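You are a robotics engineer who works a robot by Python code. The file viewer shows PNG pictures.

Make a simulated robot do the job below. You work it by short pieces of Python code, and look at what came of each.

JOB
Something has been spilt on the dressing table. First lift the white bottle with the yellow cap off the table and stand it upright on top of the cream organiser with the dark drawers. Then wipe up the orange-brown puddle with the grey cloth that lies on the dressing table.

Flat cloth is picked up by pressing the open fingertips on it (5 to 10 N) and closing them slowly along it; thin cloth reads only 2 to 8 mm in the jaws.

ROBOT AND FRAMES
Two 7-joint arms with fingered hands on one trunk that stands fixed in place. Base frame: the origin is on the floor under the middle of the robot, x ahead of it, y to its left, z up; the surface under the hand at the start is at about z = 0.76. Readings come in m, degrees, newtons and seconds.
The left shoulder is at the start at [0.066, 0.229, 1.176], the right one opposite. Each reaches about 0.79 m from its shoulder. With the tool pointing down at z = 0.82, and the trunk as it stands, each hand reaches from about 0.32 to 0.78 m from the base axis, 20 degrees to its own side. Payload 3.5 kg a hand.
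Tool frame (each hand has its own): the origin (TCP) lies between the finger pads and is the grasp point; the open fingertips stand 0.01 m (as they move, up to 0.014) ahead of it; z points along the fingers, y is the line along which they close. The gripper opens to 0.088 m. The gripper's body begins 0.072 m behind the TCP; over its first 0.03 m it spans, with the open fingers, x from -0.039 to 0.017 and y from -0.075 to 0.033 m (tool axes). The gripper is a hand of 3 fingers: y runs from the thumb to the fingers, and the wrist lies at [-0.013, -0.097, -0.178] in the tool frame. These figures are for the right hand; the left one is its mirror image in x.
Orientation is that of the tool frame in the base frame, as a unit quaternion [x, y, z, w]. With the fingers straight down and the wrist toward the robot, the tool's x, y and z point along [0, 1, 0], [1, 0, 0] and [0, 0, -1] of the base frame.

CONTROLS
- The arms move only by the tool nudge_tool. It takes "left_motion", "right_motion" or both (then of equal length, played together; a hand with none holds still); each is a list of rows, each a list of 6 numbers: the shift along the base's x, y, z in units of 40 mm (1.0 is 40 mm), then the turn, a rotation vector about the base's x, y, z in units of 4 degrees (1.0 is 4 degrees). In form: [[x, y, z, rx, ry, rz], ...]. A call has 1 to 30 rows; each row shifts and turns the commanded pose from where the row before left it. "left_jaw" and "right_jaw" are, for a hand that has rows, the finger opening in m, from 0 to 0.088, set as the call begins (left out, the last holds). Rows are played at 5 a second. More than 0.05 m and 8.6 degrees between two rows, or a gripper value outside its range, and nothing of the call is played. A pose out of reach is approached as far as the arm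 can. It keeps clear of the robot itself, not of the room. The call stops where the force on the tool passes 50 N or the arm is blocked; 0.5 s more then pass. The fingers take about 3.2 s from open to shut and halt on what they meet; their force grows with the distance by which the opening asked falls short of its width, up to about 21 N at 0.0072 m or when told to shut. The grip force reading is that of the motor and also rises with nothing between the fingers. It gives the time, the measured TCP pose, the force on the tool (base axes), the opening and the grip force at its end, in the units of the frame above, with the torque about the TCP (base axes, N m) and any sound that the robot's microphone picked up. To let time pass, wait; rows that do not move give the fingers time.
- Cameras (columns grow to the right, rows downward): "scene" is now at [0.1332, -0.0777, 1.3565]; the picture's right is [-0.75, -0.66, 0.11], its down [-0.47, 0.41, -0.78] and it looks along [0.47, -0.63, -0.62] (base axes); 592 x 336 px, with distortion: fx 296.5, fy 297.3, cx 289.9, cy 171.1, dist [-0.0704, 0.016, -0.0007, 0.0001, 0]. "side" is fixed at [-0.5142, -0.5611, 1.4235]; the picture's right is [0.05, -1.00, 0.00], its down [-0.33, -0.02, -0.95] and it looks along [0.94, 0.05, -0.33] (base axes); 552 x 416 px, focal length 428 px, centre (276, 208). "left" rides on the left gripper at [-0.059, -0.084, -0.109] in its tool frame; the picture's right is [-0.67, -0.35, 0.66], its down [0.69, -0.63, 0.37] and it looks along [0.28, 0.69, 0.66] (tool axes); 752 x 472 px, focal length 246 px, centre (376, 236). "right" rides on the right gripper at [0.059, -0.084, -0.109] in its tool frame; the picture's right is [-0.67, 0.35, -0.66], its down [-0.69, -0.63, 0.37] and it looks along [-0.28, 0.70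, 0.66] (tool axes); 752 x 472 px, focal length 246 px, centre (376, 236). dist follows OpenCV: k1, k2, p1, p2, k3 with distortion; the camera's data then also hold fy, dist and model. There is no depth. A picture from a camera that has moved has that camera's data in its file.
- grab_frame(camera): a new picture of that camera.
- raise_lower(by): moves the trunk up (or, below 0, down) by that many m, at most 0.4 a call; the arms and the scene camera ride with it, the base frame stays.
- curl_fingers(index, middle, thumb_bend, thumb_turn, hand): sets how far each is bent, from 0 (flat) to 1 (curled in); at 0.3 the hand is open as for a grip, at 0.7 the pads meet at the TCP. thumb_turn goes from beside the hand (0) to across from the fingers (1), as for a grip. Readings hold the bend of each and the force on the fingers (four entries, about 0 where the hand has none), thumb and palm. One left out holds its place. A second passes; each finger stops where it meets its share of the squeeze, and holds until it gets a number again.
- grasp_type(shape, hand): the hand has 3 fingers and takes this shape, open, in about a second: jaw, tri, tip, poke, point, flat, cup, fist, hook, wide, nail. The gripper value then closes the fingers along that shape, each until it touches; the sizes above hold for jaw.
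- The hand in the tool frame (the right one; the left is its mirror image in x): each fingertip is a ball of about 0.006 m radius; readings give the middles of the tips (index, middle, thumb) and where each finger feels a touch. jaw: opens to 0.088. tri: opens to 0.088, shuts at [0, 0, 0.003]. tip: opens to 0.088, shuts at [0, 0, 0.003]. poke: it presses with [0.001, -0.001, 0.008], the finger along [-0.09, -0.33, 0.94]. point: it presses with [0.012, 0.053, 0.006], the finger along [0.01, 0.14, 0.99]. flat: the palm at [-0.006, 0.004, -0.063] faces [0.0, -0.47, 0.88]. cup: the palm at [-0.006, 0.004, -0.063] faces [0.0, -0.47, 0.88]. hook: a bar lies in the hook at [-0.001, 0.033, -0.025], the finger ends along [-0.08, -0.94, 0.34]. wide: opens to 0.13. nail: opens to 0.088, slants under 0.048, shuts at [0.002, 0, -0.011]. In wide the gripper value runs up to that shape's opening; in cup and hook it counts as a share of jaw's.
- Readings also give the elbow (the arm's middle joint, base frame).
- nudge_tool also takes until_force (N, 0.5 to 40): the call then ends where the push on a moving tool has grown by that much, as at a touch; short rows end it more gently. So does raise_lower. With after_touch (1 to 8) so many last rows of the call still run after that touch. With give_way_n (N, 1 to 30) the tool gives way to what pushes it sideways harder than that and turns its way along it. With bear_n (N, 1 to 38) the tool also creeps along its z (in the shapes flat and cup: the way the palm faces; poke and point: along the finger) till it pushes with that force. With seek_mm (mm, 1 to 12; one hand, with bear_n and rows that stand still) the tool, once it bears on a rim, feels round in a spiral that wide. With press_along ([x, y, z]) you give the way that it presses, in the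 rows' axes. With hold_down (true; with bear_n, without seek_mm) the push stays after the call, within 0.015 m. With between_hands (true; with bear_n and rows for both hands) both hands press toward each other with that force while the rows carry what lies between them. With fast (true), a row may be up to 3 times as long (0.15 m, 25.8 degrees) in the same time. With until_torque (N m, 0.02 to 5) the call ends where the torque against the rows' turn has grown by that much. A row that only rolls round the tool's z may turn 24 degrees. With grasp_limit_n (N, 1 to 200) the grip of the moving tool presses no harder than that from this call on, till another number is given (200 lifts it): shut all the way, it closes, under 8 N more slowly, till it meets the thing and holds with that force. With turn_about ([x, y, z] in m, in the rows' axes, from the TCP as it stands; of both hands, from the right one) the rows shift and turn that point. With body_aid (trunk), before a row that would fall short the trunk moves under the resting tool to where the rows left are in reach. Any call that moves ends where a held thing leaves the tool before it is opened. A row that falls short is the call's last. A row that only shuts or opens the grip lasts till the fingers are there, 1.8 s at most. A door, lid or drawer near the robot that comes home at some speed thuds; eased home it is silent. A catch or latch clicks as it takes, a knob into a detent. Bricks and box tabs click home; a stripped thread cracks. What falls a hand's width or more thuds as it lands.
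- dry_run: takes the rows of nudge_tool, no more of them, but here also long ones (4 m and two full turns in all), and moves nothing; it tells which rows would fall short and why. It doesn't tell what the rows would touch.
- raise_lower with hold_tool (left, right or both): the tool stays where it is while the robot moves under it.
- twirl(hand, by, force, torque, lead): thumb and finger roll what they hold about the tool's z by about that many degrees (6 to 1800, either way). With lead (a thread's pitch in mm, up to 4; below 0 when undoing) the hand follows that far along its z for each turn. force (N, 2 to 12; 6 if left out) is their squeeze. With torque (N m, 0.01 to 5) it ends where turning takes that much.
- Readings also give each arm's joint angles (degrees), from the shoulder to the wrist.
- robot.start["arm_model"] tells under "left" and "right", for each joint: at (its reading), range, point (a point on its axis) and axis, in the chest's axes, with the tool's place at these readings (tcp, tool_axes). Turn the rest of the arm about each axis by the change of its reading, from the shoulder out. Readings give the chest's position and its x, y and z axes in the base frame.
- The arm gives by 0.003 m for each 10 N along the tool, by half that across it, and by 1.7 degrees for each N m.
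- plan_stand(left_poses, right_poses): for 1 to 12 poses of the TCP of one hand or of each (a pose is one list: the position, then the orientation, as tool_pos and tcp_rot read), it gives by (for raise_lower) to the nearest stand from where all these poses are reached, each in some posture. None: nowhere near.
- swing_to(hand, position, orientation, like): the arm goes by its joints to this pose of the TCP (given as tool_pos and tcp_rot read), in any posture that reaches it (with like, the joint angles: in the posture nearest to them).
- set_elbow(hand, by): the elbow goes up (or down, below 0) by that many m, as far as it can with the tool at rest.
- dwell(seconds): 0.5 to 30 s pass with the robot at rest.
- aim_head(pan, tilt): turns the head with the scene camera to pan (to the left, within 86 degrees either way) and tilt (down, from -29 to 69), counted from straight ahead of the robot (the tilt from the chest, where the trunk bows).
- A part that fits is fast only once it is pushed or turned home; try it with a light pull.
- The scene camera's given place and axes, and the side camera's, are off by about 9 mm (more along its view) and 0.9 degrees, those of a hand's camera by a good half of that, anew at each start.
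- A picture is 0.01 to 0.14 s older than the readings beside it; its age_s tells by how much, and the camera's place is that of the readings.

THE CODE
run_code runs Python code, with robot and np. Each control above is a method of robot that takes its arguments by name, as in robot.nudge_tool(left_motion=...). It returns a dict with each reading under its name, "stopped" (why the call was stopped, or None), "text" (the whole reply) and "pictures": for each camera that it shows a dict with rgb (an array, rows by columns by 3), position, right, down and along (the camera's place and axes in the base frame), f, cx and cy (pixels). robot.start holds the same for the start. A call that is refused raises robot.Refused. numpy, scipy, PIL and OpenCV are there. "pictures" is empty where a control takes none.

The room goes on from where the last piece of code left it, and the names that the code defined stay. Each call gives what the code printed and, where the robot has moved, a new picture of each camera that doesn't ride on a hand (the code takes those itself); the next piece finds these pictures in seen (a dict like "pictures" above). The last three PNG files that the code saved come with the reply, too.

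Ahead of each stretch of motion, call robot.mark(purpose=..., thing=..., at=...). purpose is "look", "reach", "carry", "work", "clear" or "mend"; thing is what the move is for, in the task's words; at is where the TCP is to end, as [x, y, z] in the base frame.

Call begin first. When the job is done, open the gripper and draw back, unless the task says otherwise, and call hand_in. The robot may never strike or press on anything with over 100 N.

Request:
begin()

```text
The code runs in /workdir/runs/start0.
time: 0.0
left_tool_pos: [0.3988, -0.0779, 1.3401]
left_tcp_rot: [0.707, 0.707, 0.0, 0.0]
left_ft_force: [0.5, 0.2, -0.4]
left_ft_torque: [0.04, -0.01, -0.01]
left_width: 0.0876
left_grasp_force: 0.0
left_shape: jaw
left_bend: [0.3, 0.3, 0.3, 0.97]
left_finger forces: [0.1, 0.0, 0.1, 0.0, 0.0, 0.1]
left_fingertips: [[-0.0051, 0.0491, 0.0019], [0.0094, 0.0502, 0.0031], [-0.0003, -0.0498, 0.0012]]
left_joint angles: [153.9, 33.1, -83.7, 72.9, 148.0, -116.3, 112.1]
left_elbow: [0.2313, 0.1996, 1.4278]
right_tool_pos: [0.387, -0.4083, 1.3499]
right_tcp_rot: [0.707, 0.707, 0.0, 0.0]
right_ft_force: [0.6, 0.6, 0.3]
right_ft_torque: [0.0, -0.02, 0.01]
right_width: 0.0875
right_grasp_force: 0.1
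right_shape: jaw
right_bend: [0.3, 0.3, 0.3, 0.97]
right_finger forces: [0.1, 0.0, 0.0, 0.0, 0.1, 0.0]
right_fingertips: [[0.0051, 0.0492, 0.0011], [-0.0093, 0.0496, 0.003], [-0.0007, -0.0503, 0.0011]]
right_joint angles: [111.7, 96.2, -40.5, 88.4, 157.7, -148.6, 84.3]
right_elbow: [0.1569, -0.4985, 1.2872]
trunk travel left (down, up): [-0.223, 0.232]
chest position: [0.0168, -0.0022, 1.1466]
chest axes: [[0.9895, -0.0001, -0.1446], [0.0004, 1.0, 0.0018], [0.1446, -0.0018, 0.9895]]
head pan, tilt: [-48.9, 32.7]
at 0 s; pictures: scene, side
```

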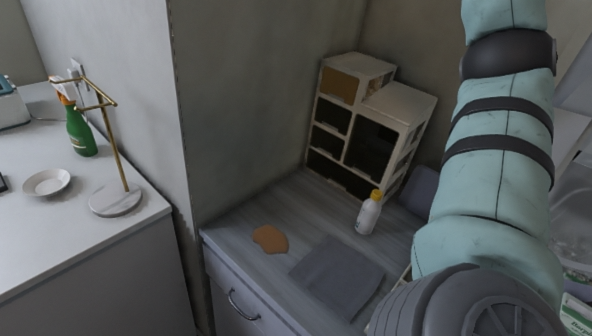

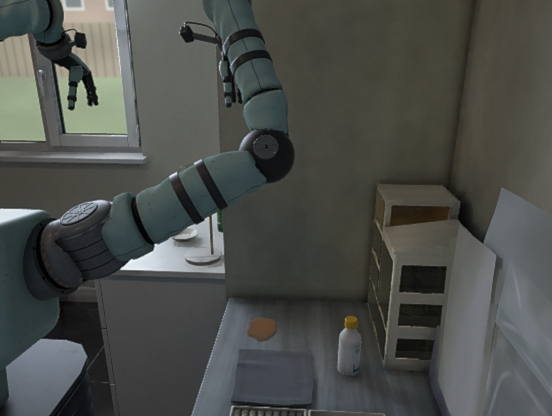

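```python
import cv2, json
from PIL import Image
s=robot.start
print(s.keys())
print(s['arm_model'])
for k,p in s['pictures'].items():
    print(k,{a:b for a,b in p.items() if a!='rgb'})
def save(p,name,sc=2,crop=None):
    im=p['rgb'] if isinstance(p,dict) else p
    if crop: im=im[crop[1]:crop[3],crop[0]:crop[2]]
    im=cv2.resize(np.ascontiguousarray(im),None,fx=sc,fy=sc,interpolation=cv2.INTER_CUBIC)
    Image.fromarray(im).save(name)
P0=s['pictures']
save(P0['scene'],'a.png',4,(180,30,460,336))
save(P0['side'],'b.png',4,(190,160,510,416))
r=robot.grab_frame(camera='right'); print(r['text'])
R0=r['pictures']['right']
save(R0,'c.png',2)
```

```text
dict_keys(['stopped', 'text', 'time', 'left_tool_pos', 'left_tcp_rot', 'left_ft_force', 'left_ft_torque', 'left_width', 'left_grasp_force', 'left_shape', 'left_bend', 'left_finger forces', 'left_fingertips', 'left_joint angles', 'left_elbow', 'right_tool_pos', 'right_tcp_rot', 'right_ft_force', 'right_ft_torque', 'right_width', 'right_grasp_force', 'right_shape', 'right_bend', 'right_finger forces', 'right_fingertips', 'right_joint angles', 'right_elbow', 'trunk travel left (down, up)', 'chest position', 'chest axes', 'head pan, tilt', 'pictures', 'arm_model'])
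{'left': {'at': [153.91, 33.08, -83.66, 72.91, 148.01, -116.3, 112.07], 'range': [[-66.0, 170.0], [-23.0, 147.0], [-147.0, 147.0], [2.0, 144.0], [-164.0, 164.0], [-164.0, 164.0], [-172.0, 172.0]], 'point': [[0.0372, 0.175, 0.0006], [0.0459, 0.2313, 0.0366], [0.0839, 0.232, 0.1186], [0.1732, 0.2048, 0.3098], [0.1977, 0.1263, 0.3591], [0.2255, -0.0591, 0.4108], [0.2647, -0.0592, 0.3722]], 'axis': [[0.0005, -0.9559, -0.2938], [-0.8992, -0.129, 0.4182], [-0.4208, -0.0078, -0.9071], [0.9069, 0.0188, -0.4209], [-0.143, 0.9534, -0.2657], [-0.9194, 0.3249, -0.2217], [-0.7123, 0.0028, 0.7019]], 'slides': [False, False, False, False, False, False, False], 'tcp': [0.3474, -0.0724, 0.2491], 'tool_axes': [[0.0004, 1.0, -0.0036], [0.9892, 0.0002, 0.1464], [0.1464, -0.0036, -0.9892]]}, 'right': {'at': [111.73, 96.19, -40.48, 88.42, 157.73, -148.6, 84.31], 'range': [[-66.0, 170.0], [-23.0, 147.0], [-147.0, 147.0], [2.0, 144.0], [-164.0, 164.0], [-164.0, 164.0], [-172.0, 172.0]], 'point': [[0.0371, -0.171, 0.0012], [0.0555, -0.2303, 0.0274], [0.0714, -0.3131, 0.0599], [0.1175, -0.4947, 0.1607], [0.151, -0.4874, 0.2503], [0.2118, -0.4149, 0.42], [0.2511, -0.415, 0.3815]], 'axis': [[-0.0009, -0.9548, 0.2972], [0.3723, -0.2762, -0.8861], [0.1762, -0.9163, 0.3596], [-0.9348, -0.0413, 0.3528], [0.3131, 0.373, 0.8734], [0.9607, -0.0845, 0.2643], [0.7132, -0.0026, -0.7009]], 'slides': [False, False, False, False, False, False, False], 'tcp': [0.3339, -0.4028, 0.2584], 'tool_axes': [[-0.0003, 1.0, -0.004], [0.989, 0.0009, 0.1478], [0.1478, -0.0039, -0.989]]}}
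scene {'position': array([ 0.1332, -0.0777,  1.3565]), 'right': array([-0.7453, -0.6579,  0.1078]), 'down': array([-0.4734,  0.4085, -0.7804]), 'along': array([ 0.4694, -0.6326, -0.616 ]), 'f': 296.5, 'cx': 289.9, 'cy': 171.1, 'fy': 297.3, 'dist': array([-0.0704,  0.016 , -0.0007,  0.0001,  0.    ]), 'model': 'radial', 'age_s': 0.04}
right {'position': array([ 0.3023, -0.3485,  1.4593]), 'right': array([ 0.3493, -0.6703,  0.6548]), 'down': array([-0.6295, -0.6854, -0.3659]), 'along': array([ 0.6941, -0.2843, -0.6613]), 'f': 246.2, 'cx': 376.0, 'cy': 236.0, 'age_s': 0.029}
left {'position': array([ 0.3144, -0.1365,  1.4478]), 'right': array([-0.3496, -0.6704, -0.6545]), 'down': array([-0.6295,  0.6855, -0.3659]), 'along': array([ 0.694 ,  0.2841, -0.6616]), 'f': 246.2, 'cx': 376.0, 'cy': 236.0, 'age_s': 0.034}
side {'position': array([-0.5142, -0.5611,  1.4235]), 'right': array([ 0.0539, -0.9985,  0.    ]), 'down': array([-0.3261, -0.0176, -0.9452]), 'along': array([ 0.9438,  0.051 , -0.3265]), 'f': 427.8, 'cx': 276.0, 'cy': 208.0, 'age_s': 0.068}
taken
at 0 s; pictures: a.png, b.png, c.png
```

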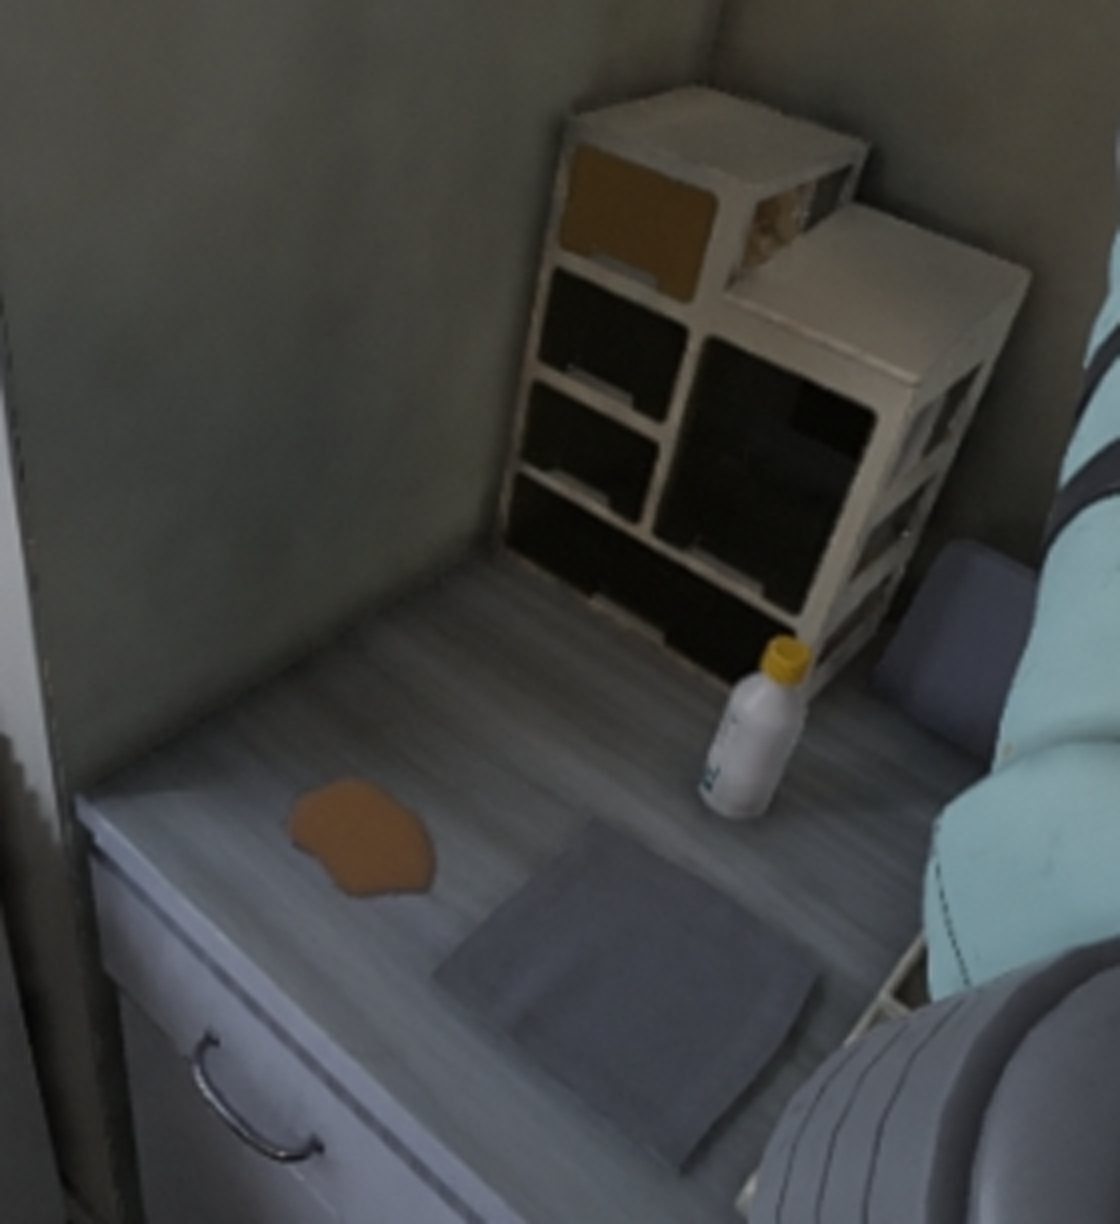

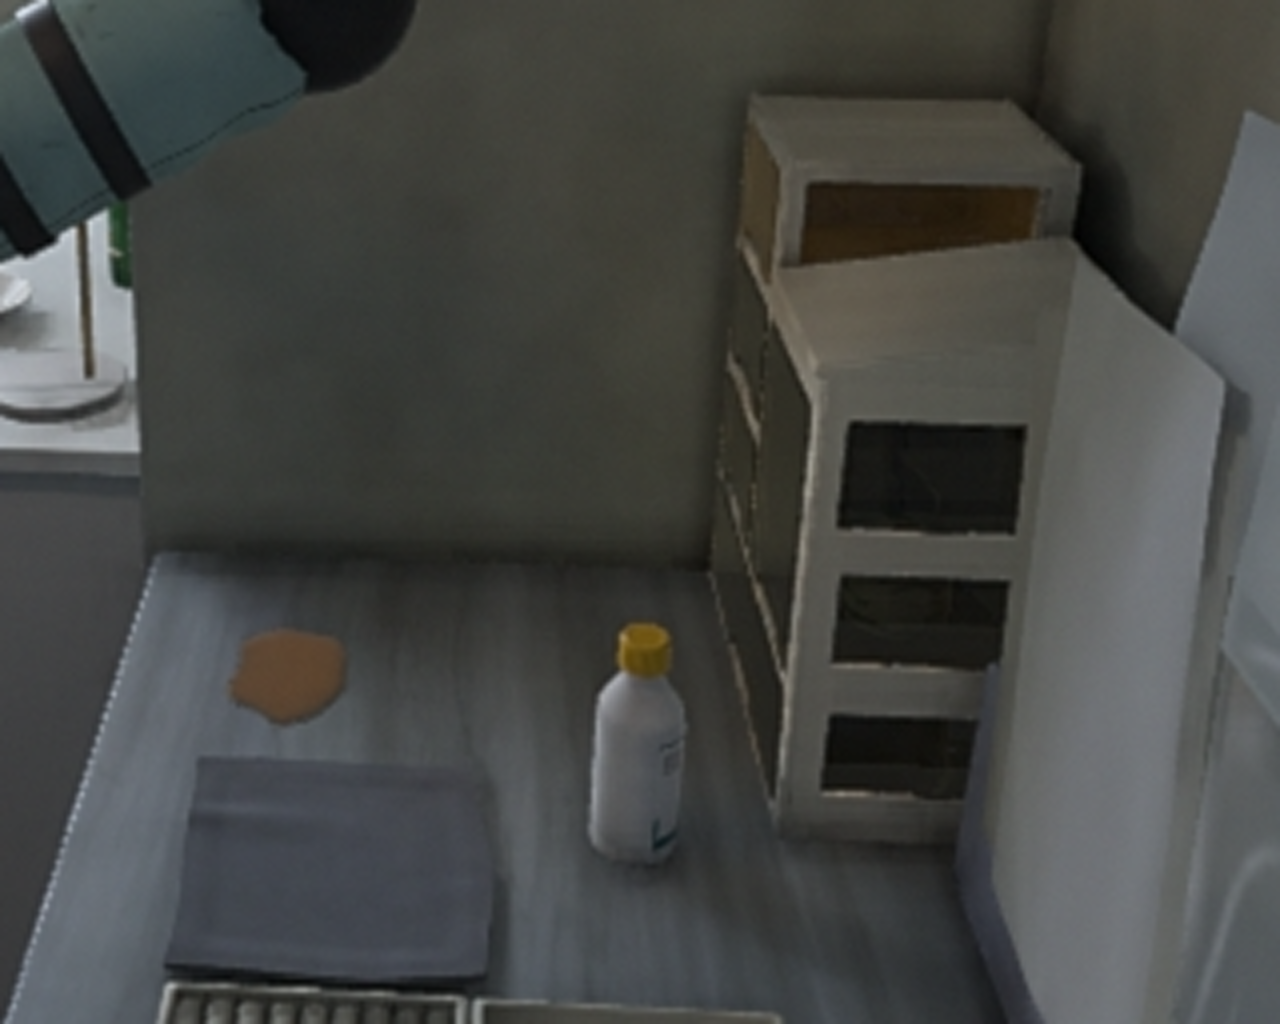

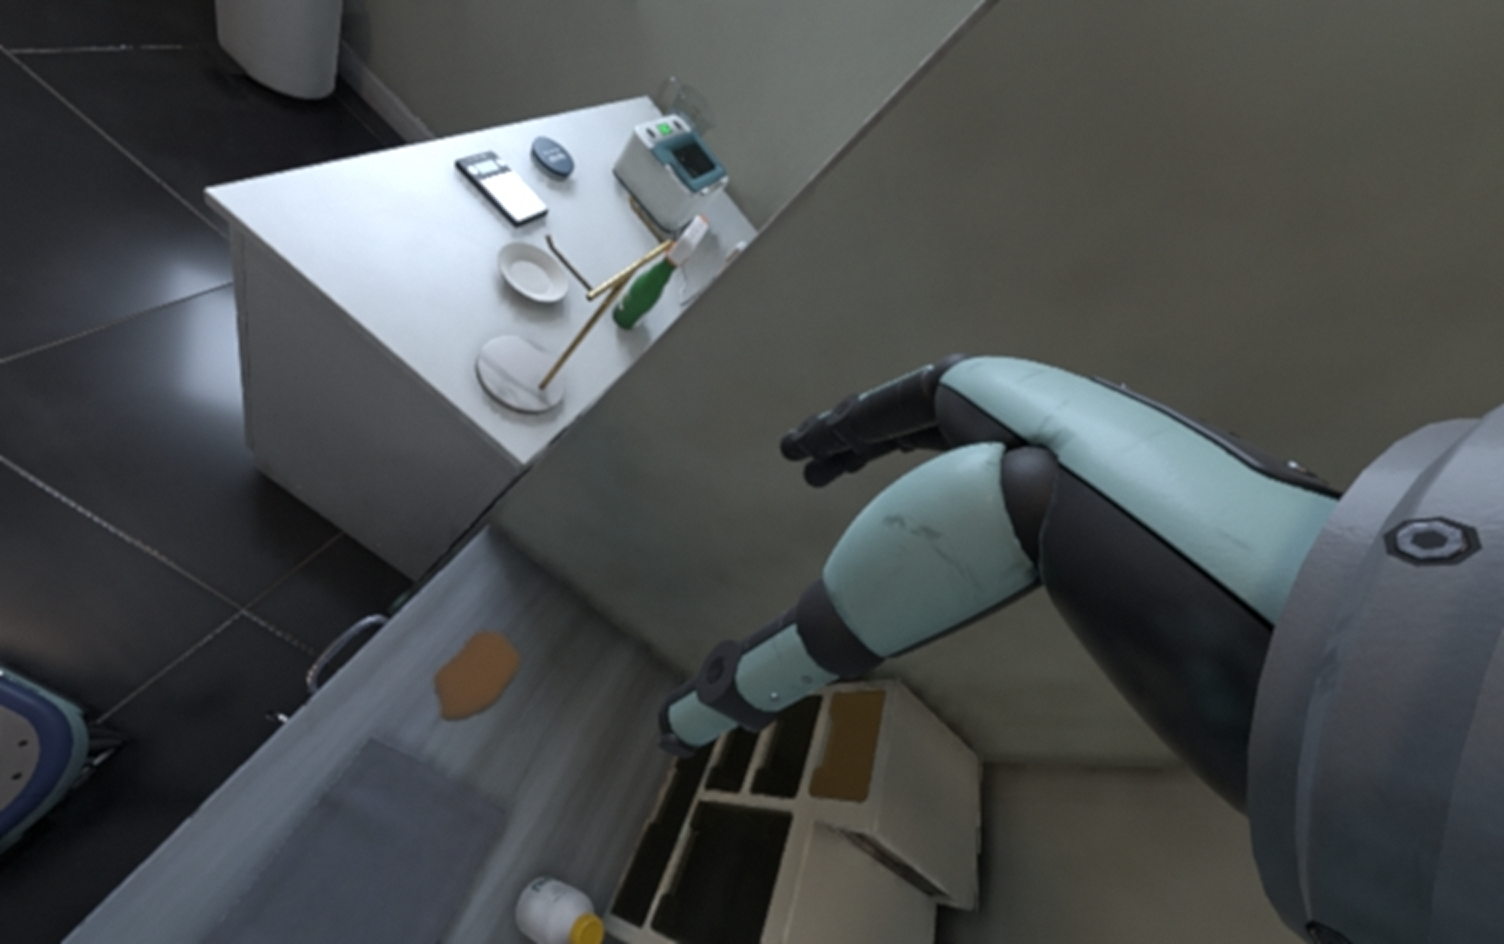

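```python
def ray(p,u,v):
    if 'dist' in p and p.get('dist') is not None:
        K=np.array([[p['f'],0,p['cx']],[0,p.get('fy',p['f']),p['cy']],[0,0,1.]])
        x,y=cv2.undistortPoints(np.array([[[u,v]]],float),K,np.array(p['dist'],float))[0,0]
    else:
        x=(u-p['cx'])/p['f'];y=(v-p['cy'])/p['f']
    d=x*np.array(p['right'])+y*np.array(p['down'])+np.array(p['along'])
    return np.array(p['position'],float),d/np.linalg.norm(d)
def proj(p,X):
    d=np.array(X,float)-p['position']
    x=d@p['right']/(d@p['along']);y=d@p['down']/(d@p['along'])
    if p.get('dist') is not None:
        k1,k2,p1,p2,k3=p['dist'];r2=x*x+y*y;g=1+k1*r2+k2*r2*r2+k3*r2**3
        x,y=x*g+2*p1*x*y+p2*(r2+2*x*x),y*g+p1*(r2+2*y*y)+2*p2*x*y
    return np.array([p['f']*x+p['cx'],p.get('fy',p['f'])*y+p['cy']])
def tri(obs):
    A=np.zeros((3,3));b=np.zeros(3)
    for p,u,v in obs:
        o,d=ray(p,u,v);M=np.eye(3)-np.outer(d,d);A+=M;b+=M@o
    X=np.linalg.solve(A,b)
    return X,[np.round(proj(p,X)-[u,v],1) for p,u,v in obs]
def onz(p,u,v,z):
    o,d=ray(p,u,v);return o+d*(z-o[2])/d[2]
np.set_printoptions(precision=4,suppress=True)
SC,SD=P0['scene'],P0['side']
a=lambda u,v:(SC,180+(u+.5)/4-.5,30+(v+.5)/4-.5)
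b=lambda u,v:(SD,190+(u+.5)/4-.5,160+(v+.5)/4-.5)
c=lambda u,v:(R0,(u+.5)/2-.5,(v+.5)/2-.5)
pts={'captop':[a(789,650),b(645,634),c(590,932)],
'tablecorner':[a(78,797),b(157,553),c(488,525)],
'cloth1':[a(434,975),b(199,757),c(372,738)],
'cloth2':[a(597,820),b(485,768),c(507,815)],
'cloth3':[a(822,973),b(487,977)],
'cloth4':[a(680,1170),b(166,968)],
'upFL':[a(570,118),b(752,97),c(895,680)],
'upBL':[a(700,86),b(1008,100),c(980,757)],
'upBR':[a(868,145),b(1079,165),c(975,908)],
'upFR':[a(745,188),b(788,163),c(880,835)],
'loFL':[a(728,293),b(779,272),c(815,822)],
'loBL':[a(855,204),b(1072,238)],
'loFR':[a(915,382),b(818,372)],
'orgbaseFL':[a(497,548),b(709,572)],
'orgbaseFR':[a(803,712),b(777,832)],
}
for k,o in pts.items(): print(k,*tri(o))
r=robot.grab_frame(camera='left');L0=r['pictures']['left'];save(L0,'c.png',2)
save(R0,'b.png',5,(230,310,520,472))
```

```text
captop [ 0.298  -0.6787  0.8837] [array([ 0.2, -3.1]), array([-1.3,  2.9]), array([-0.8, -0.2])]
tablecorner [ 0.6034 -0.3505  0.7419] [array([ 0.5, -2.2]), array([-2.7,  1.8]), array([1.5, 0.5])]
cloth1 [ 0.3481 -0.4182  0.7536] [array([ 1.3, -3.8]), array([-2.9,  2.9]), array([ 0.6, -1.1])]
cloth2 [ 0.3518 -0.592   0.7474] [array([ 1.4, -3.9]), array([-2.9,  3.8]), array([ 0.3, -1.4])]
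cloth3 [ 0.1824 -0.5895  0.7511] [array([ 0.1, -4.1]), array([-3.2,  3.9])]
cloth4 [ 0.1812 -0.4235  0.751 ] [array([ 0.1, -4.8]), array([-3.5,  3.3])]
upFL [ 0.5937 -0.7722  1.1115] [array([-0.5, -1.3]), array([0.2, 0.5]), array([-0.8,  0.6])]
upBL [ 0.5928 -0.9402  1.113 ] [array([-1. , -2.2]), array([0.7, 0.3]), array([-2.2,  1.4])]
upBR [ 0.4451 -0.9348  1.1148] [array([-0.5, -2.7]), array([0.8, 0.9]), array([-2.9,  0.7])]
upFR [ 0.4476 -0.7705  1.1141] [array([ 1.9, -2.6]), array([1.2, 0.1]), array([-4.7, -3.6])]
loFL [ 0.4445 -0.7683  1.0439] [array([-0.2, -2.4]), array([0.3, 1.3]), array([-1.7,  0.2])]
loBL [ 0.4365 -0.931   1.0708] [array([ 0.2, -1.5]), array([-0.5,  1.7])]
loFR [ 0.306  -0.7609  1.0417] [array([ 0.2, -1.9]), array([-0.8,  2. ])]
orgbaseFL [ 0.5864 -0.7644  0.7496] [array([ 0.1, -1.8]), array([-1. ,  1.9])]
orgbaseFR [ 0.2918 -0.7604  0.7668] [array([ 0. , -0.5]), array([-0.4,  0.6])]
at 0 s; pictures: c.png, b.png
```

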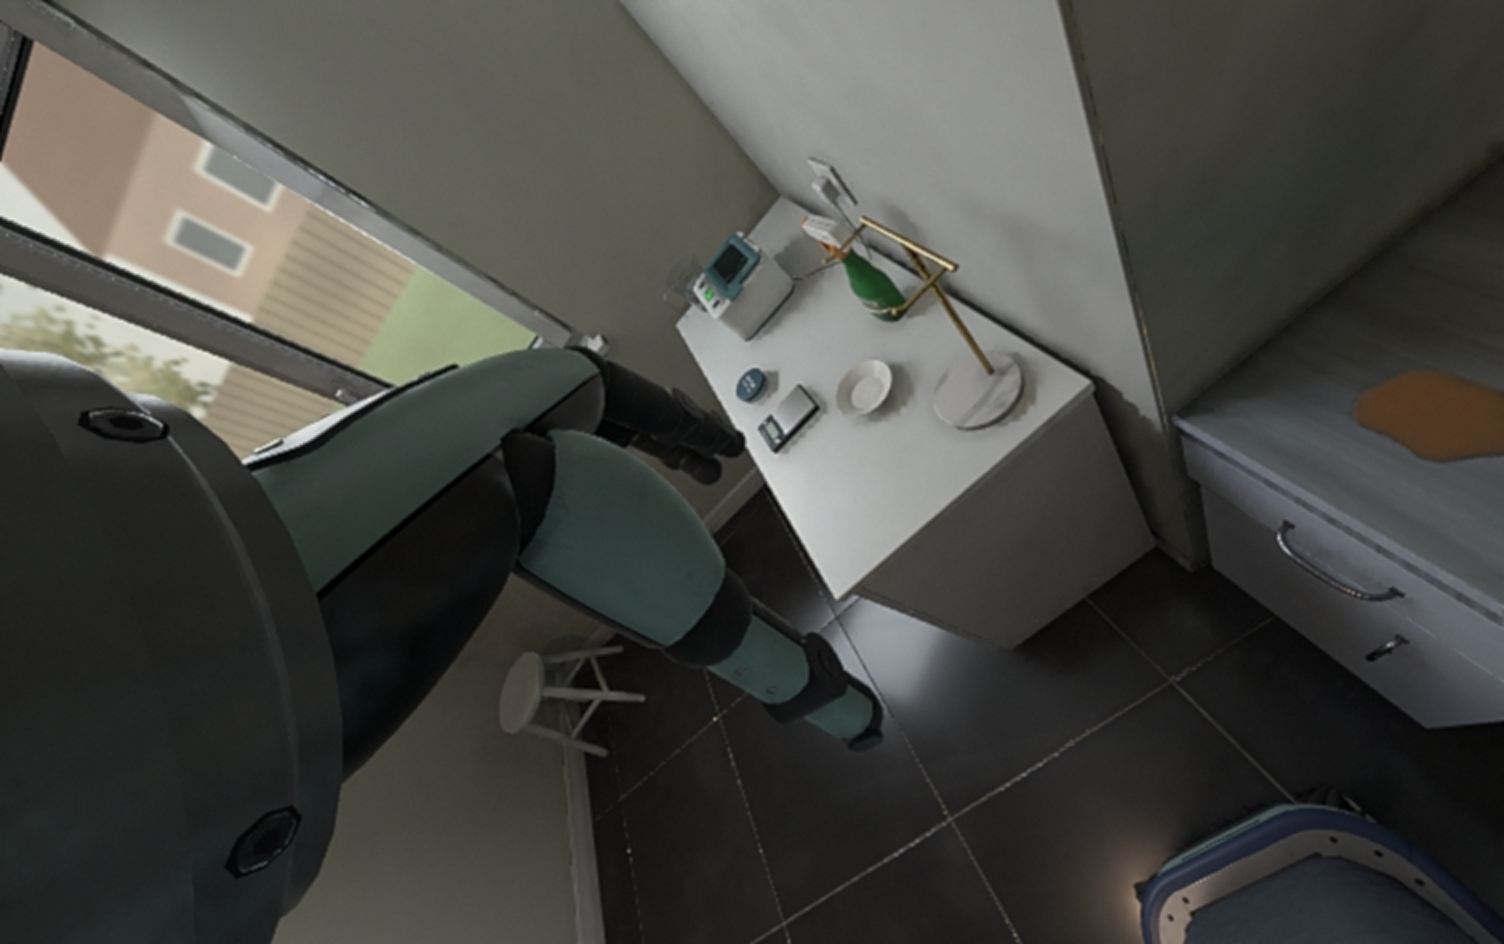

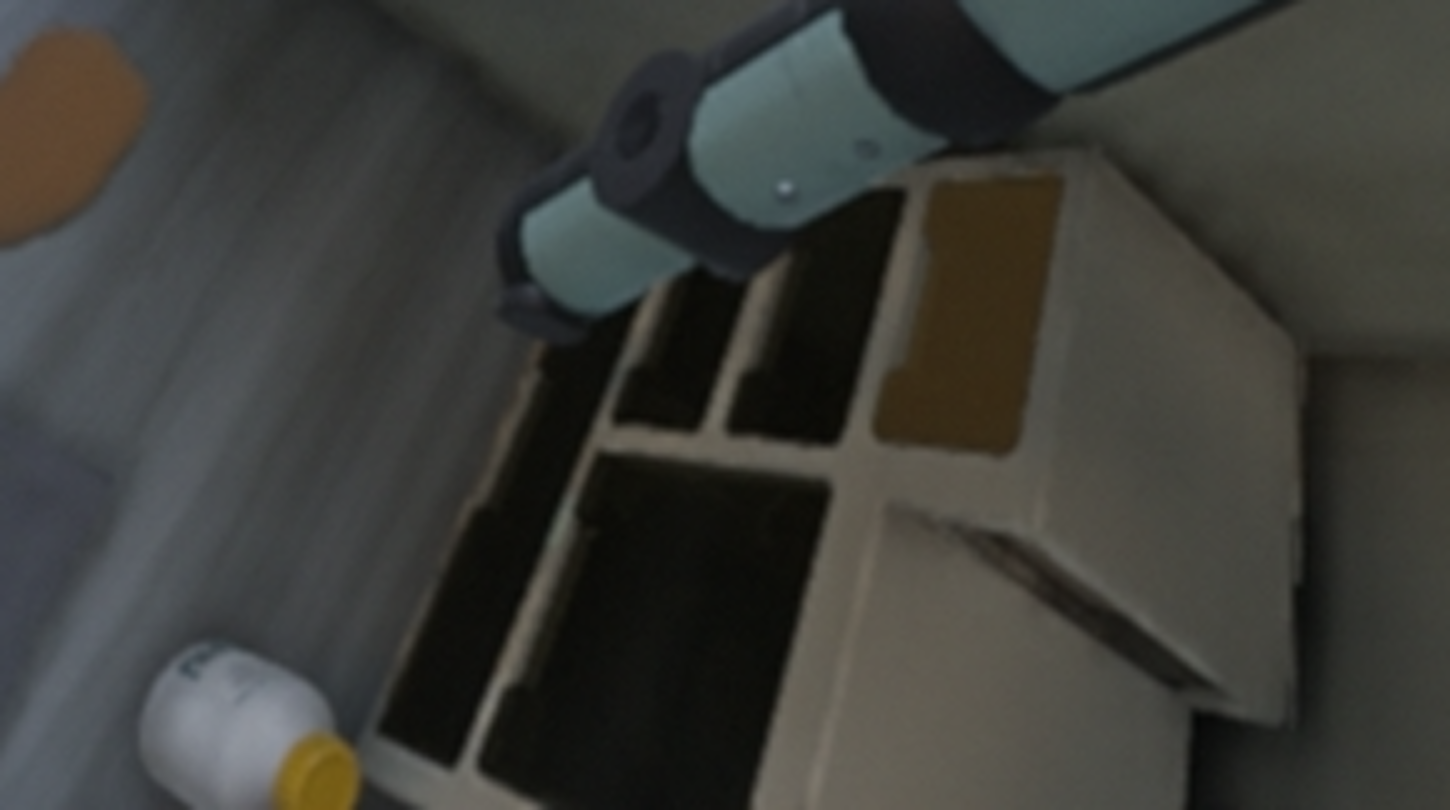

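```python
from scipy.spatial.transform import Rotation as Rot
def bright(im,g=0.6): return (255*(im/255.)**g).astype(np.uint8)
def tips(r,h):
    R=Rot.from_quat(r[h+'_tcp_rot']);return np.array(r[h+'_tool_pos'])+R.apply(np.array(r[h+'_fingertips']))
def show(p,name,sc,crop,marks=(),g=0.7):
    im=bright(p['rgb'],g)[crop[1]:crop[3],crop[0]:crop[2]]
    im=cv2.resize(np.ascontiguousarray(im),None,fx=sc,fy=sc,interpolation=cv2.INTER_CUBIC)
    for X in marks:
        u,v=proj(p,X);cv2.circle(im,(int(round((u-crop[0]+.5)*sc-.5)),int(round((v-crop[1]+.5)*sc-.5))),2,(255,0,0),-1)
    Image.fromarray(im).save(name)
T=list(tips(s,'left'))+list(tips(s,'right'))
show(SD,'a.png',6,(30,0,280,130),T)
show(R0,'b.png',6,(300,190,450,400),T[3:])
show(SD,'c.png',7,(360,170,520,300))
```

```text
at 0 s; pictures: a.png, b.png, c.png
```

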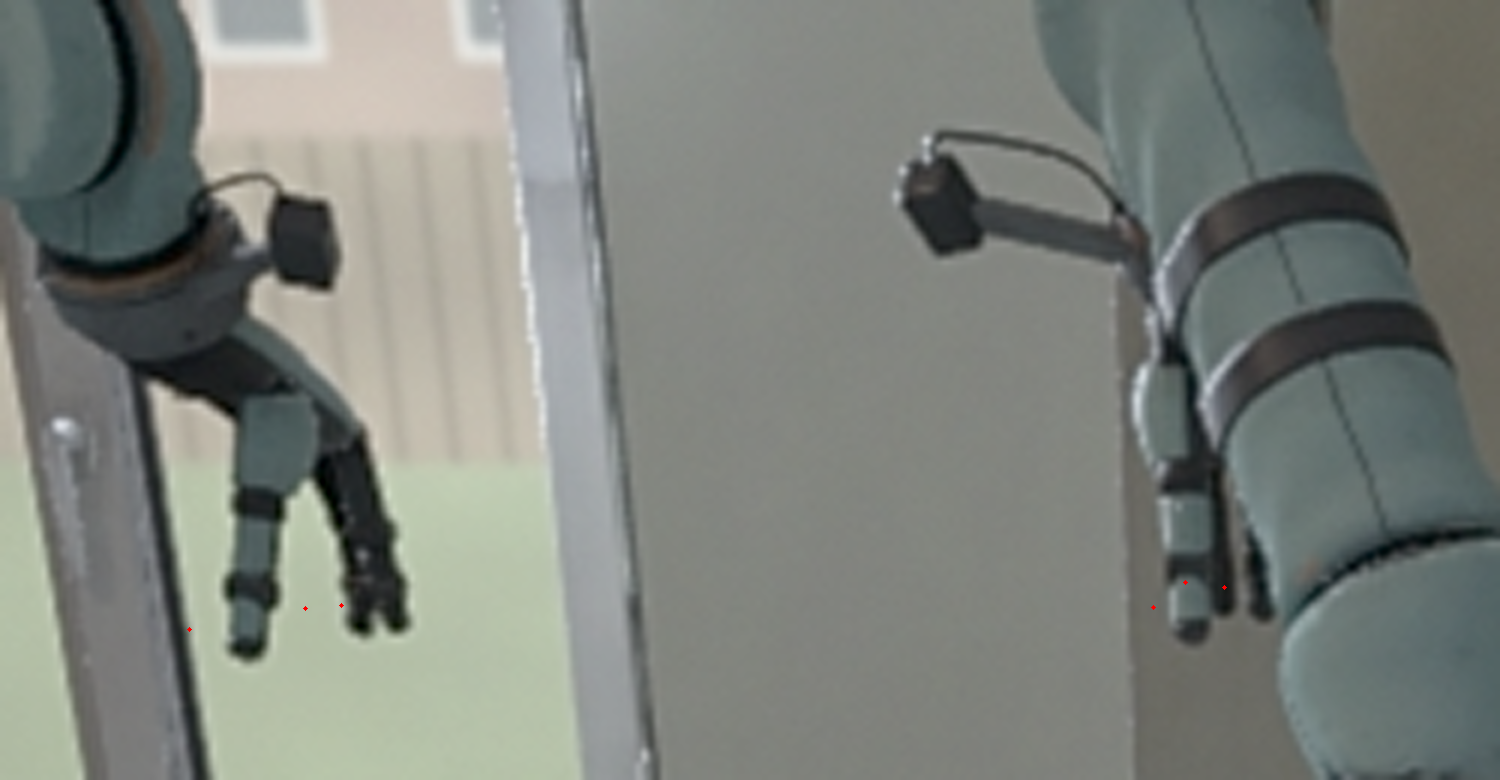

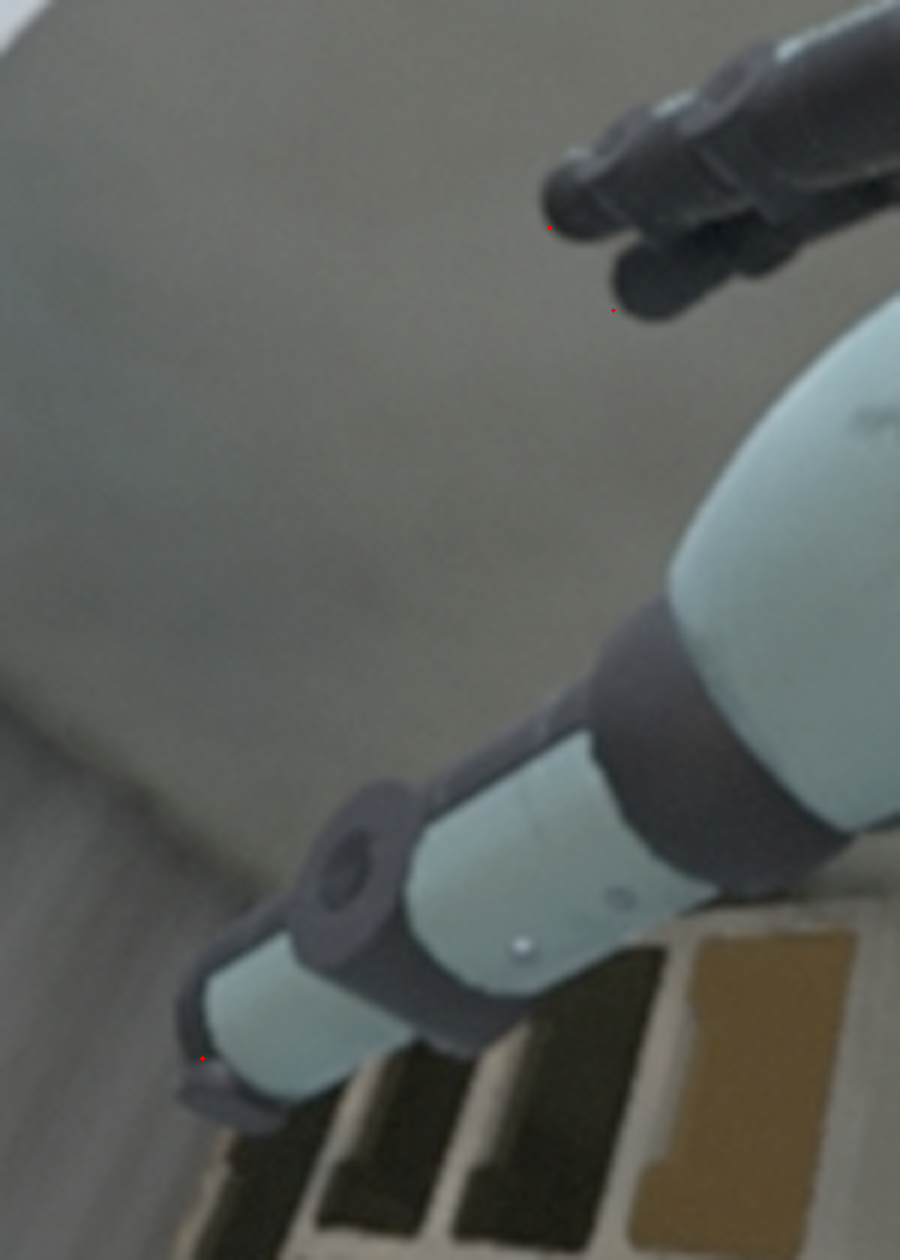

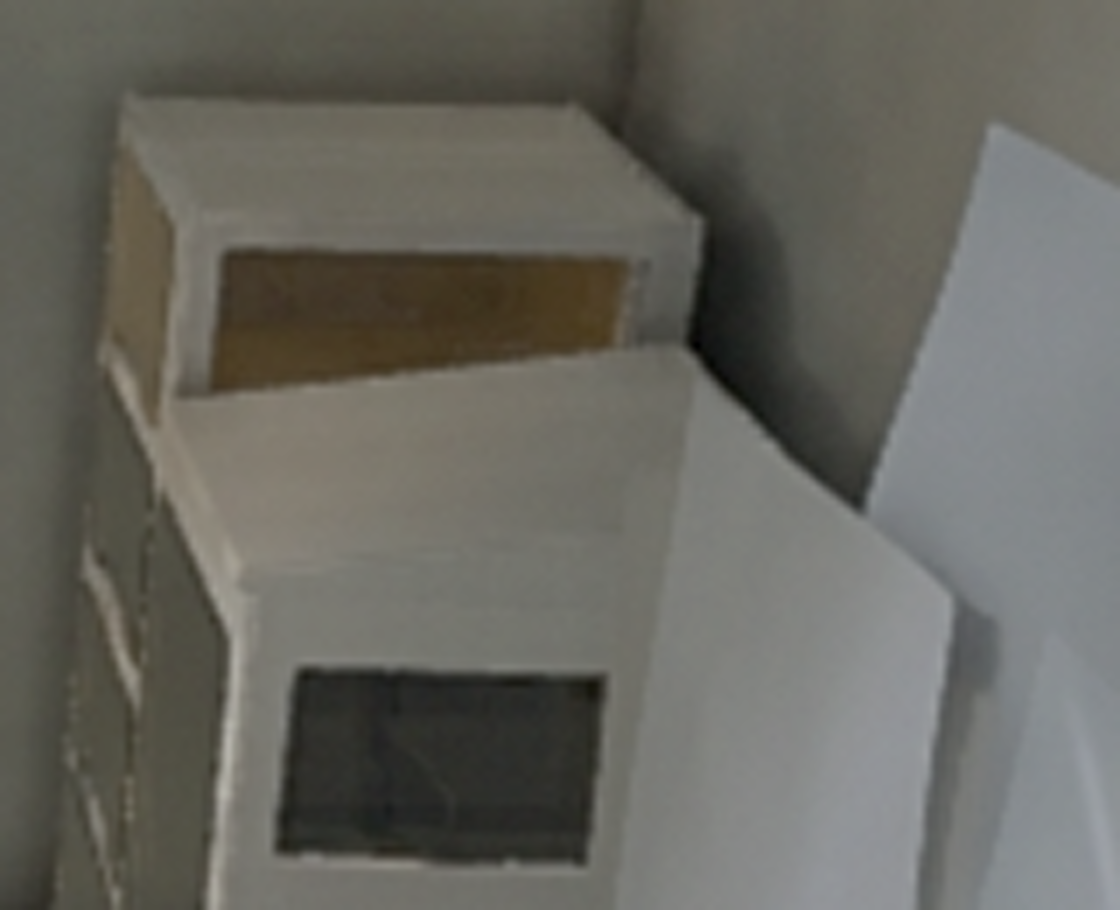

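```python
from scipy.optimize import least_squares
def px(p,sc,x0,y0): return lambda u,v:(p,x0+(u+.5)/sc-.5,y0+(v+.5)/sc-.5)
SC['nm']='scene';SD['nm']='side';R0['nm']='right';L0['nm']='left'
d=px(L0,2,0,0); e=px(SD,6,30,0); f=px(R0,6,300,190); g=px(R0,5,230,310); h=px(SD,7,360,170)
pts['tablecorner'].append(d(1175,418))
pts['upFR']=[a(745,188),h(190,213),g(1040,525)]
pts['upFL']=[a(570,118),h(127,96),g(1095,150)]
pts['upBL']=[a(700,86),h(574,104),g(1302,345)]
pts['upBR']=[a(868,145),h(702,217),g(1290,724)]
pts['loFL']=[a(728,293),h(170,402),g(888,503)]
pts['captop']=[a(789,650),b(645,634),g(327,783)]
pts.pop('orgbaseFR')
pts['wcorner']=[(SC,172,207),c(523,464),d(1092,382)]
pts['wcorner2']=[c(206,188),d(838,598)]
pts['standfoot']=[(SC,127,191),c(543,387),d(991,372),b(89,376)]
pts['bar']=[(SC,116.5,104),c(589,296),d(957,267)]
known=[(T[0],e(397,617)),(T[1],e(361,620)),(T[2],e(247,644)),(T[3],e(1222,601)),(T[4],e(1262,605)),(T[5],e(1191,626)),
       (T[3],f(582,198)),(T[4],f(652,281)),(T[0],d(730,443)),(T[1],d(708,470))]
def corr(p,x):
    q=dict(p);B=np.array([p['right'],p['down'],p['along']]).T
    B2=B@Rot.from_rotvec(x[3:]).as_matrix()
    q['position']=p['position']+B@x[:3];q['right'],q['down'],q['along']=B2.T
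    return q
names=['scene','side','right','left']
def BA(pts,known,flat=('tablecorner','cloth1','cloth2','cloth3','cloth4','orgbaseFL'),zt=None):
    keys=list(pts);X0=np.concatenate([np.zeros(24)]+[tri(pts[k])[0] for k in keys])
    def res(x):
        C={n:x[6*i:6*i+6] for i,n in enumerate(names)};out=[]
        for n in names:
            k=1 if n in('scene','side') else .6
            out+=list(C[n][:3]/(k*np.array([.006,.006,.009])))+list(C[n][3:]/(k*np.radians(.6)))
        for i,k in enumerate(keys):
            for p,u,v in pts[k]: out+=list((proj(corr(p,C[p['nm']]),x[24+3*i:27+3*i])-[u,v])/.7)
        for X,(p,u,v) in known: out+=list((proj(corr(p,C[p['nm']]),X)-[u,v])/.7)
        zs=np.array([x[26+3*keys.index(k)]-(.003 if 'cloth' in k else 0) for k in flat]);out+=list((zs-(zs.mean() if zt is None else zt))/.003)
        return np.array(out)
    o=least_squares(res,X0,loss='soft_l1',x_scale=.01)
    C={n:o.x[6*i:6*i+6] for i,n in enumerate(names)}
    print('cost',o.cost)
    for n in names: print(n,C[n][:3],np.degrees(C[n][3:]))
    W={}
    for i,k in enumerate(keys):
        W[k]=o.x[24+3*i:27+3*i];print(k,W[k],[np.round(proj(corr(p,C[p['nm']]),W[k])-[u,v],1).tolist() for p,u,v in pts[k]])
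    return C,W
C,W=BA(pts,known)
show(SD,'a.png',12,(320,305,385,385))
show(SC,'b.png',12,(340,180,400,245))
show(SC,'c.png',4,(360,80,592,336))
```

```text
cost 18.152747179853144
scene [ 0.0093 -0.0052 -0.0013] [ 0.2578 -0.341  -0.5521]
side [-0.0028 -0.0027 -0.0152] [-0.0025 -0.4864 -0.2861]
right [-0.004   0.0031  0.0013] [-0.1403 -0.118  -0.0571]
left [-0.0023  0.0037  0.0002] [ 0.1049 -0.203  -0.0705]
captop [ 0.2935 -0.6732  0.8936] [[-0.2, 0.1], [-0.0, -0.0], [0.1, 0.1]]
tablecorner [ 0.588  -0.3469  0.7569] [[0.3, 0.3], [-0.2, -0.4], [-0.1, 0.1], [-0.1, -0.4]]
cloth1 [ 0.341  -0.4162  0.7628] [[0.2, -0.2], [0.4, 0.3], [-0.3, -0.5]]
cloth2 [ 0.3439 -0.587   0.7606] [[1.3, -0.8], [-1.2, 0.5], [0.2, -0.3]]
cloth3 [ 0.1772 -0.5882  0.7611] [[0.1, -0.3], [-0.2, 0.1]]
cloth4 [ 0.1735 -0.4228  0.761 ] [[0.0, 0.3], [0.2, -0.2]]
upFL [ 0.5826 -0.7594  1.1225] [[0.1, 0.3], [-0.1, -0.0], [0.2, -0.0]]
upBL [ 0.5842 -0.9263  1.122 ] [[-0.5, -0.0], [-0.0, 0.1], [0.1, 0.3]]
upBR [ 0.4404 -0.9249  1.1229] [[-0.1, -0.2], [-0.2, 0.6], [0.3, 0.0]]
upFR [ 0.4396 -0.7585  1.1234] [[2.2, 0.0], [0.3, -0.5], [-0.6, -0.5]]
loFL [ 0.438  -0.7565  1.0546] [[-0.4, -0.1], [-0.0, 0.0], [0.0, 0.2]]
loBL [ 0.4356 -0.9246  1.0802] [[-0.0, 0.1], [0.0, -0.1]]
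loFR [ 0.3035 -0.7552  1.0509] [[-0.0, 0.5], [0.1, -0.4]]
orgbaseFL [ 0.5804 -0.7573  0.7604] [[-0.3, 0.3], [0.3, 0.0]]
wcorner [ 0.6718 -0.3222  0.791 ] [[-0.7, -0.3], [0.4, 0.3], [0.3, 0.6]]
wcorner2 [0.6663 0.1222 0.8058] [[-0.1, 0.1], [-0.1, -0.1]]
standfoot [ 0.7788 -0.2596  0.809 ] [[0.1, -0.1], [-0.3, -0.2], [-0.0, -0.1], [0.2, 0.1]]
bar [ 0.6858 -0.26    1.0924] [[-0.1, -0.1], [-0.2, 0.3], [-0.1, -0.1]]
at 0 s; pictures: a.png, b.png, c.png
```

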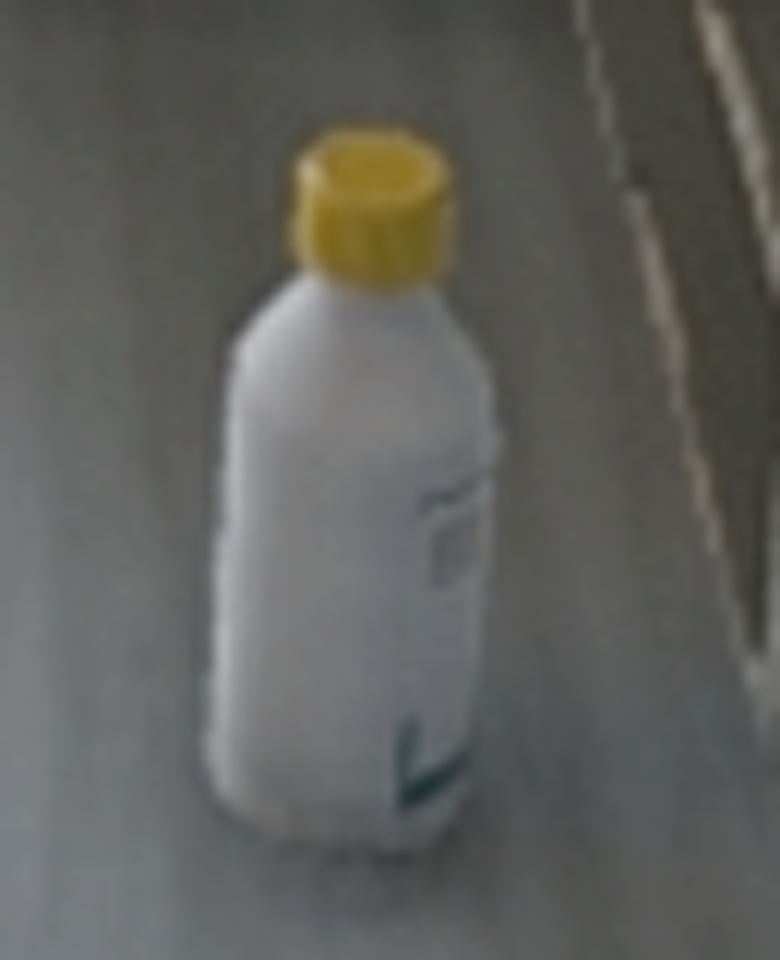

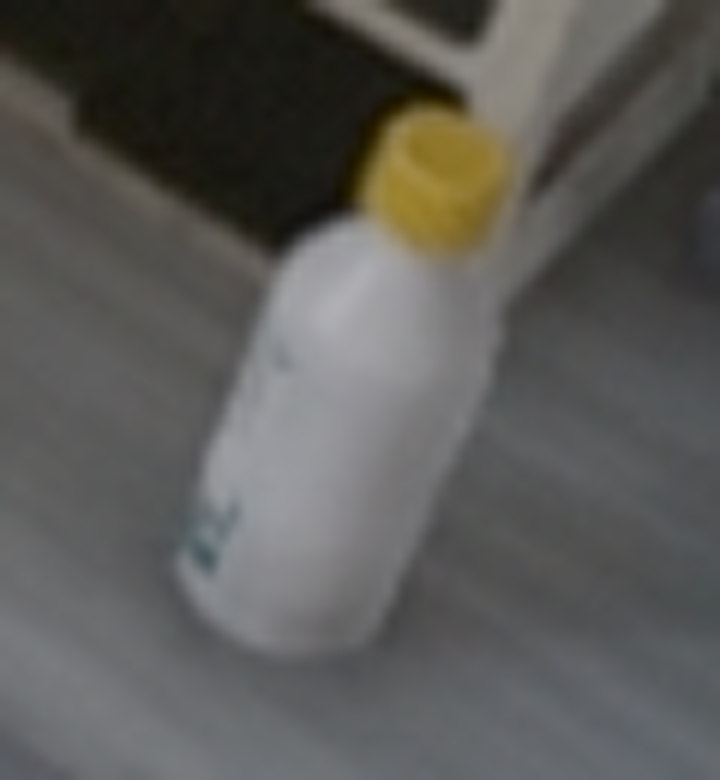

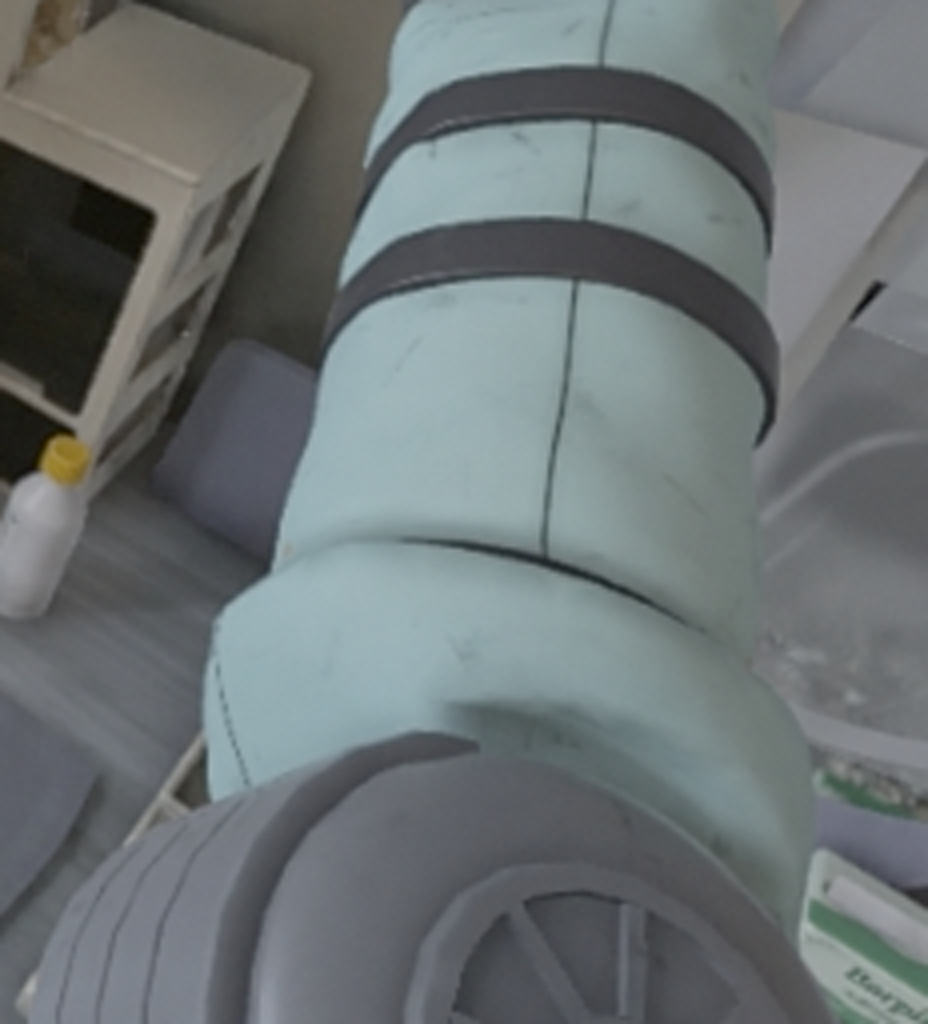

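```python
from scipy.spatial.transform import Slerp
def cam(p,n): 
    q=corr(p,C[n]);q['nm']=n;return q
def Rside(az,pitch,roll=0):
    az,pitch=np.radians([az,pitch])
    z=np.array([np.cos(az)*np.cos(pitch),np.sin(az)*np.cos(pitch),-np.sin(pitch)])
    y=np.array([np.sin(az),-np.cos(az),0]);x=np.cross(y,z)
    return Rot.from_matrix(np.array([x,y,z]).T)*Rot.from_euler('z',roll,degrees=True)
def pose(r,h='right'): return np.array(r[h+'_tool_pos'],float),Rot.from_quat(r[h+'_tcp_rot'])
def torows(poses):
    return [list(map(float,np.r_[(np.array(p1)-p0)/.04,np.degrees((R1*R0_.inv()).as_rotvec())/4])) for (p0,R0_),(p1,R1) in zip(poses[:-1],poses[1:])]
B=np.array([.2935,-.6732,.833]);PL=np.array([.503,-.828,1.1225+.074])
for az,pit,az2 in [(-35,30,-30),(-35,20,-30),(-20,30,-25),(-35,45,-25),(-50,30,-30)]:
    Rg=Rside(az,pit);Rp=Rside(az2,pit)
    ps=[pose(s),(B-Rg.apply([0,0,.09]),Rg),(B,Rg),(B+[0,0,.1],Rg),(np.array([.40,-.69,1.24]),Rp),(PL+[0,0,.03],Rp),(PL,Rp)]
    print(az,pit,np.degrees((Rg*ps[0][1].inv()).magnitude()),robot.dry_run(right_motion=torows(ps))['text'])
```

```text
-35 30 132.8578923822391 right hand would fall short: row 1 (row 1: joint 4 at its end (1 is at the shoulder); short by 0.27 m and 66.0 degrees; another posture of the arm reaches the last pose; with body_aid the robot looks for a place from which the rows are in reach)
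right fingertips at the last pose, as now bent (base frame): [[0.48, -0.87, 1.202], [0.474, -0.868, 1.189], [0.527, -0.783, 1.198]]
-35 20 135.55029927207826 right hand would fall short: row 1 (row 1: joint 4 at its end (1 is at the shoulder); short by 0.3 m and 73.0 degrees; another posture of the arm reaches the last pose; with body_aid the robot looks for a place from which the rows are in reach)
right fingertips at the last pose, as now bent (base frame): [[0.48, -0.87, 1.202], [0.476, -0.869, 1.189], [0.527, -0.783, 1.198]]
-20 30 120.43198031821608 every row is in reach
right fingertips at the last pose, as now bent (base frame): [[0.484, -0.872, 1.202], [0.478, -0.87, 1.189], [0.523, -0.781, 1.198]]
-35 45 129.49602763919273 right hand would fall short: row 5 (row 5: the arm is stretched; short by 0.007 m and 0.0 degrees; another posture of the arm reaches the last pose; with body_aid the robot looks for a place from which the rows are in reach)
right fingertips at the last pose, as now bent (base frame): [[0.485, -0.872, 1.2], [0.476, -0.869, 1.19], [0.523, -0.781, 1.197]]
-50 30 145.5412068740822 right hand would fall short: row 1, 2 (row 1: joint 4 at its end (1 is at the shoulder); short by 0.297 m and 81.0 degrees; another posture of the arm reaches the last pose; with body_aid the robot looks for a place from which the rows are in reach)
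right fingertips at the last pose, as now bent (base frame): [[0.48, -0.87, 1.202], [0.474, -0.868, 1.189], [0.527, -0.783, 1.198]]
at 0 s; pictures: scene, side
```

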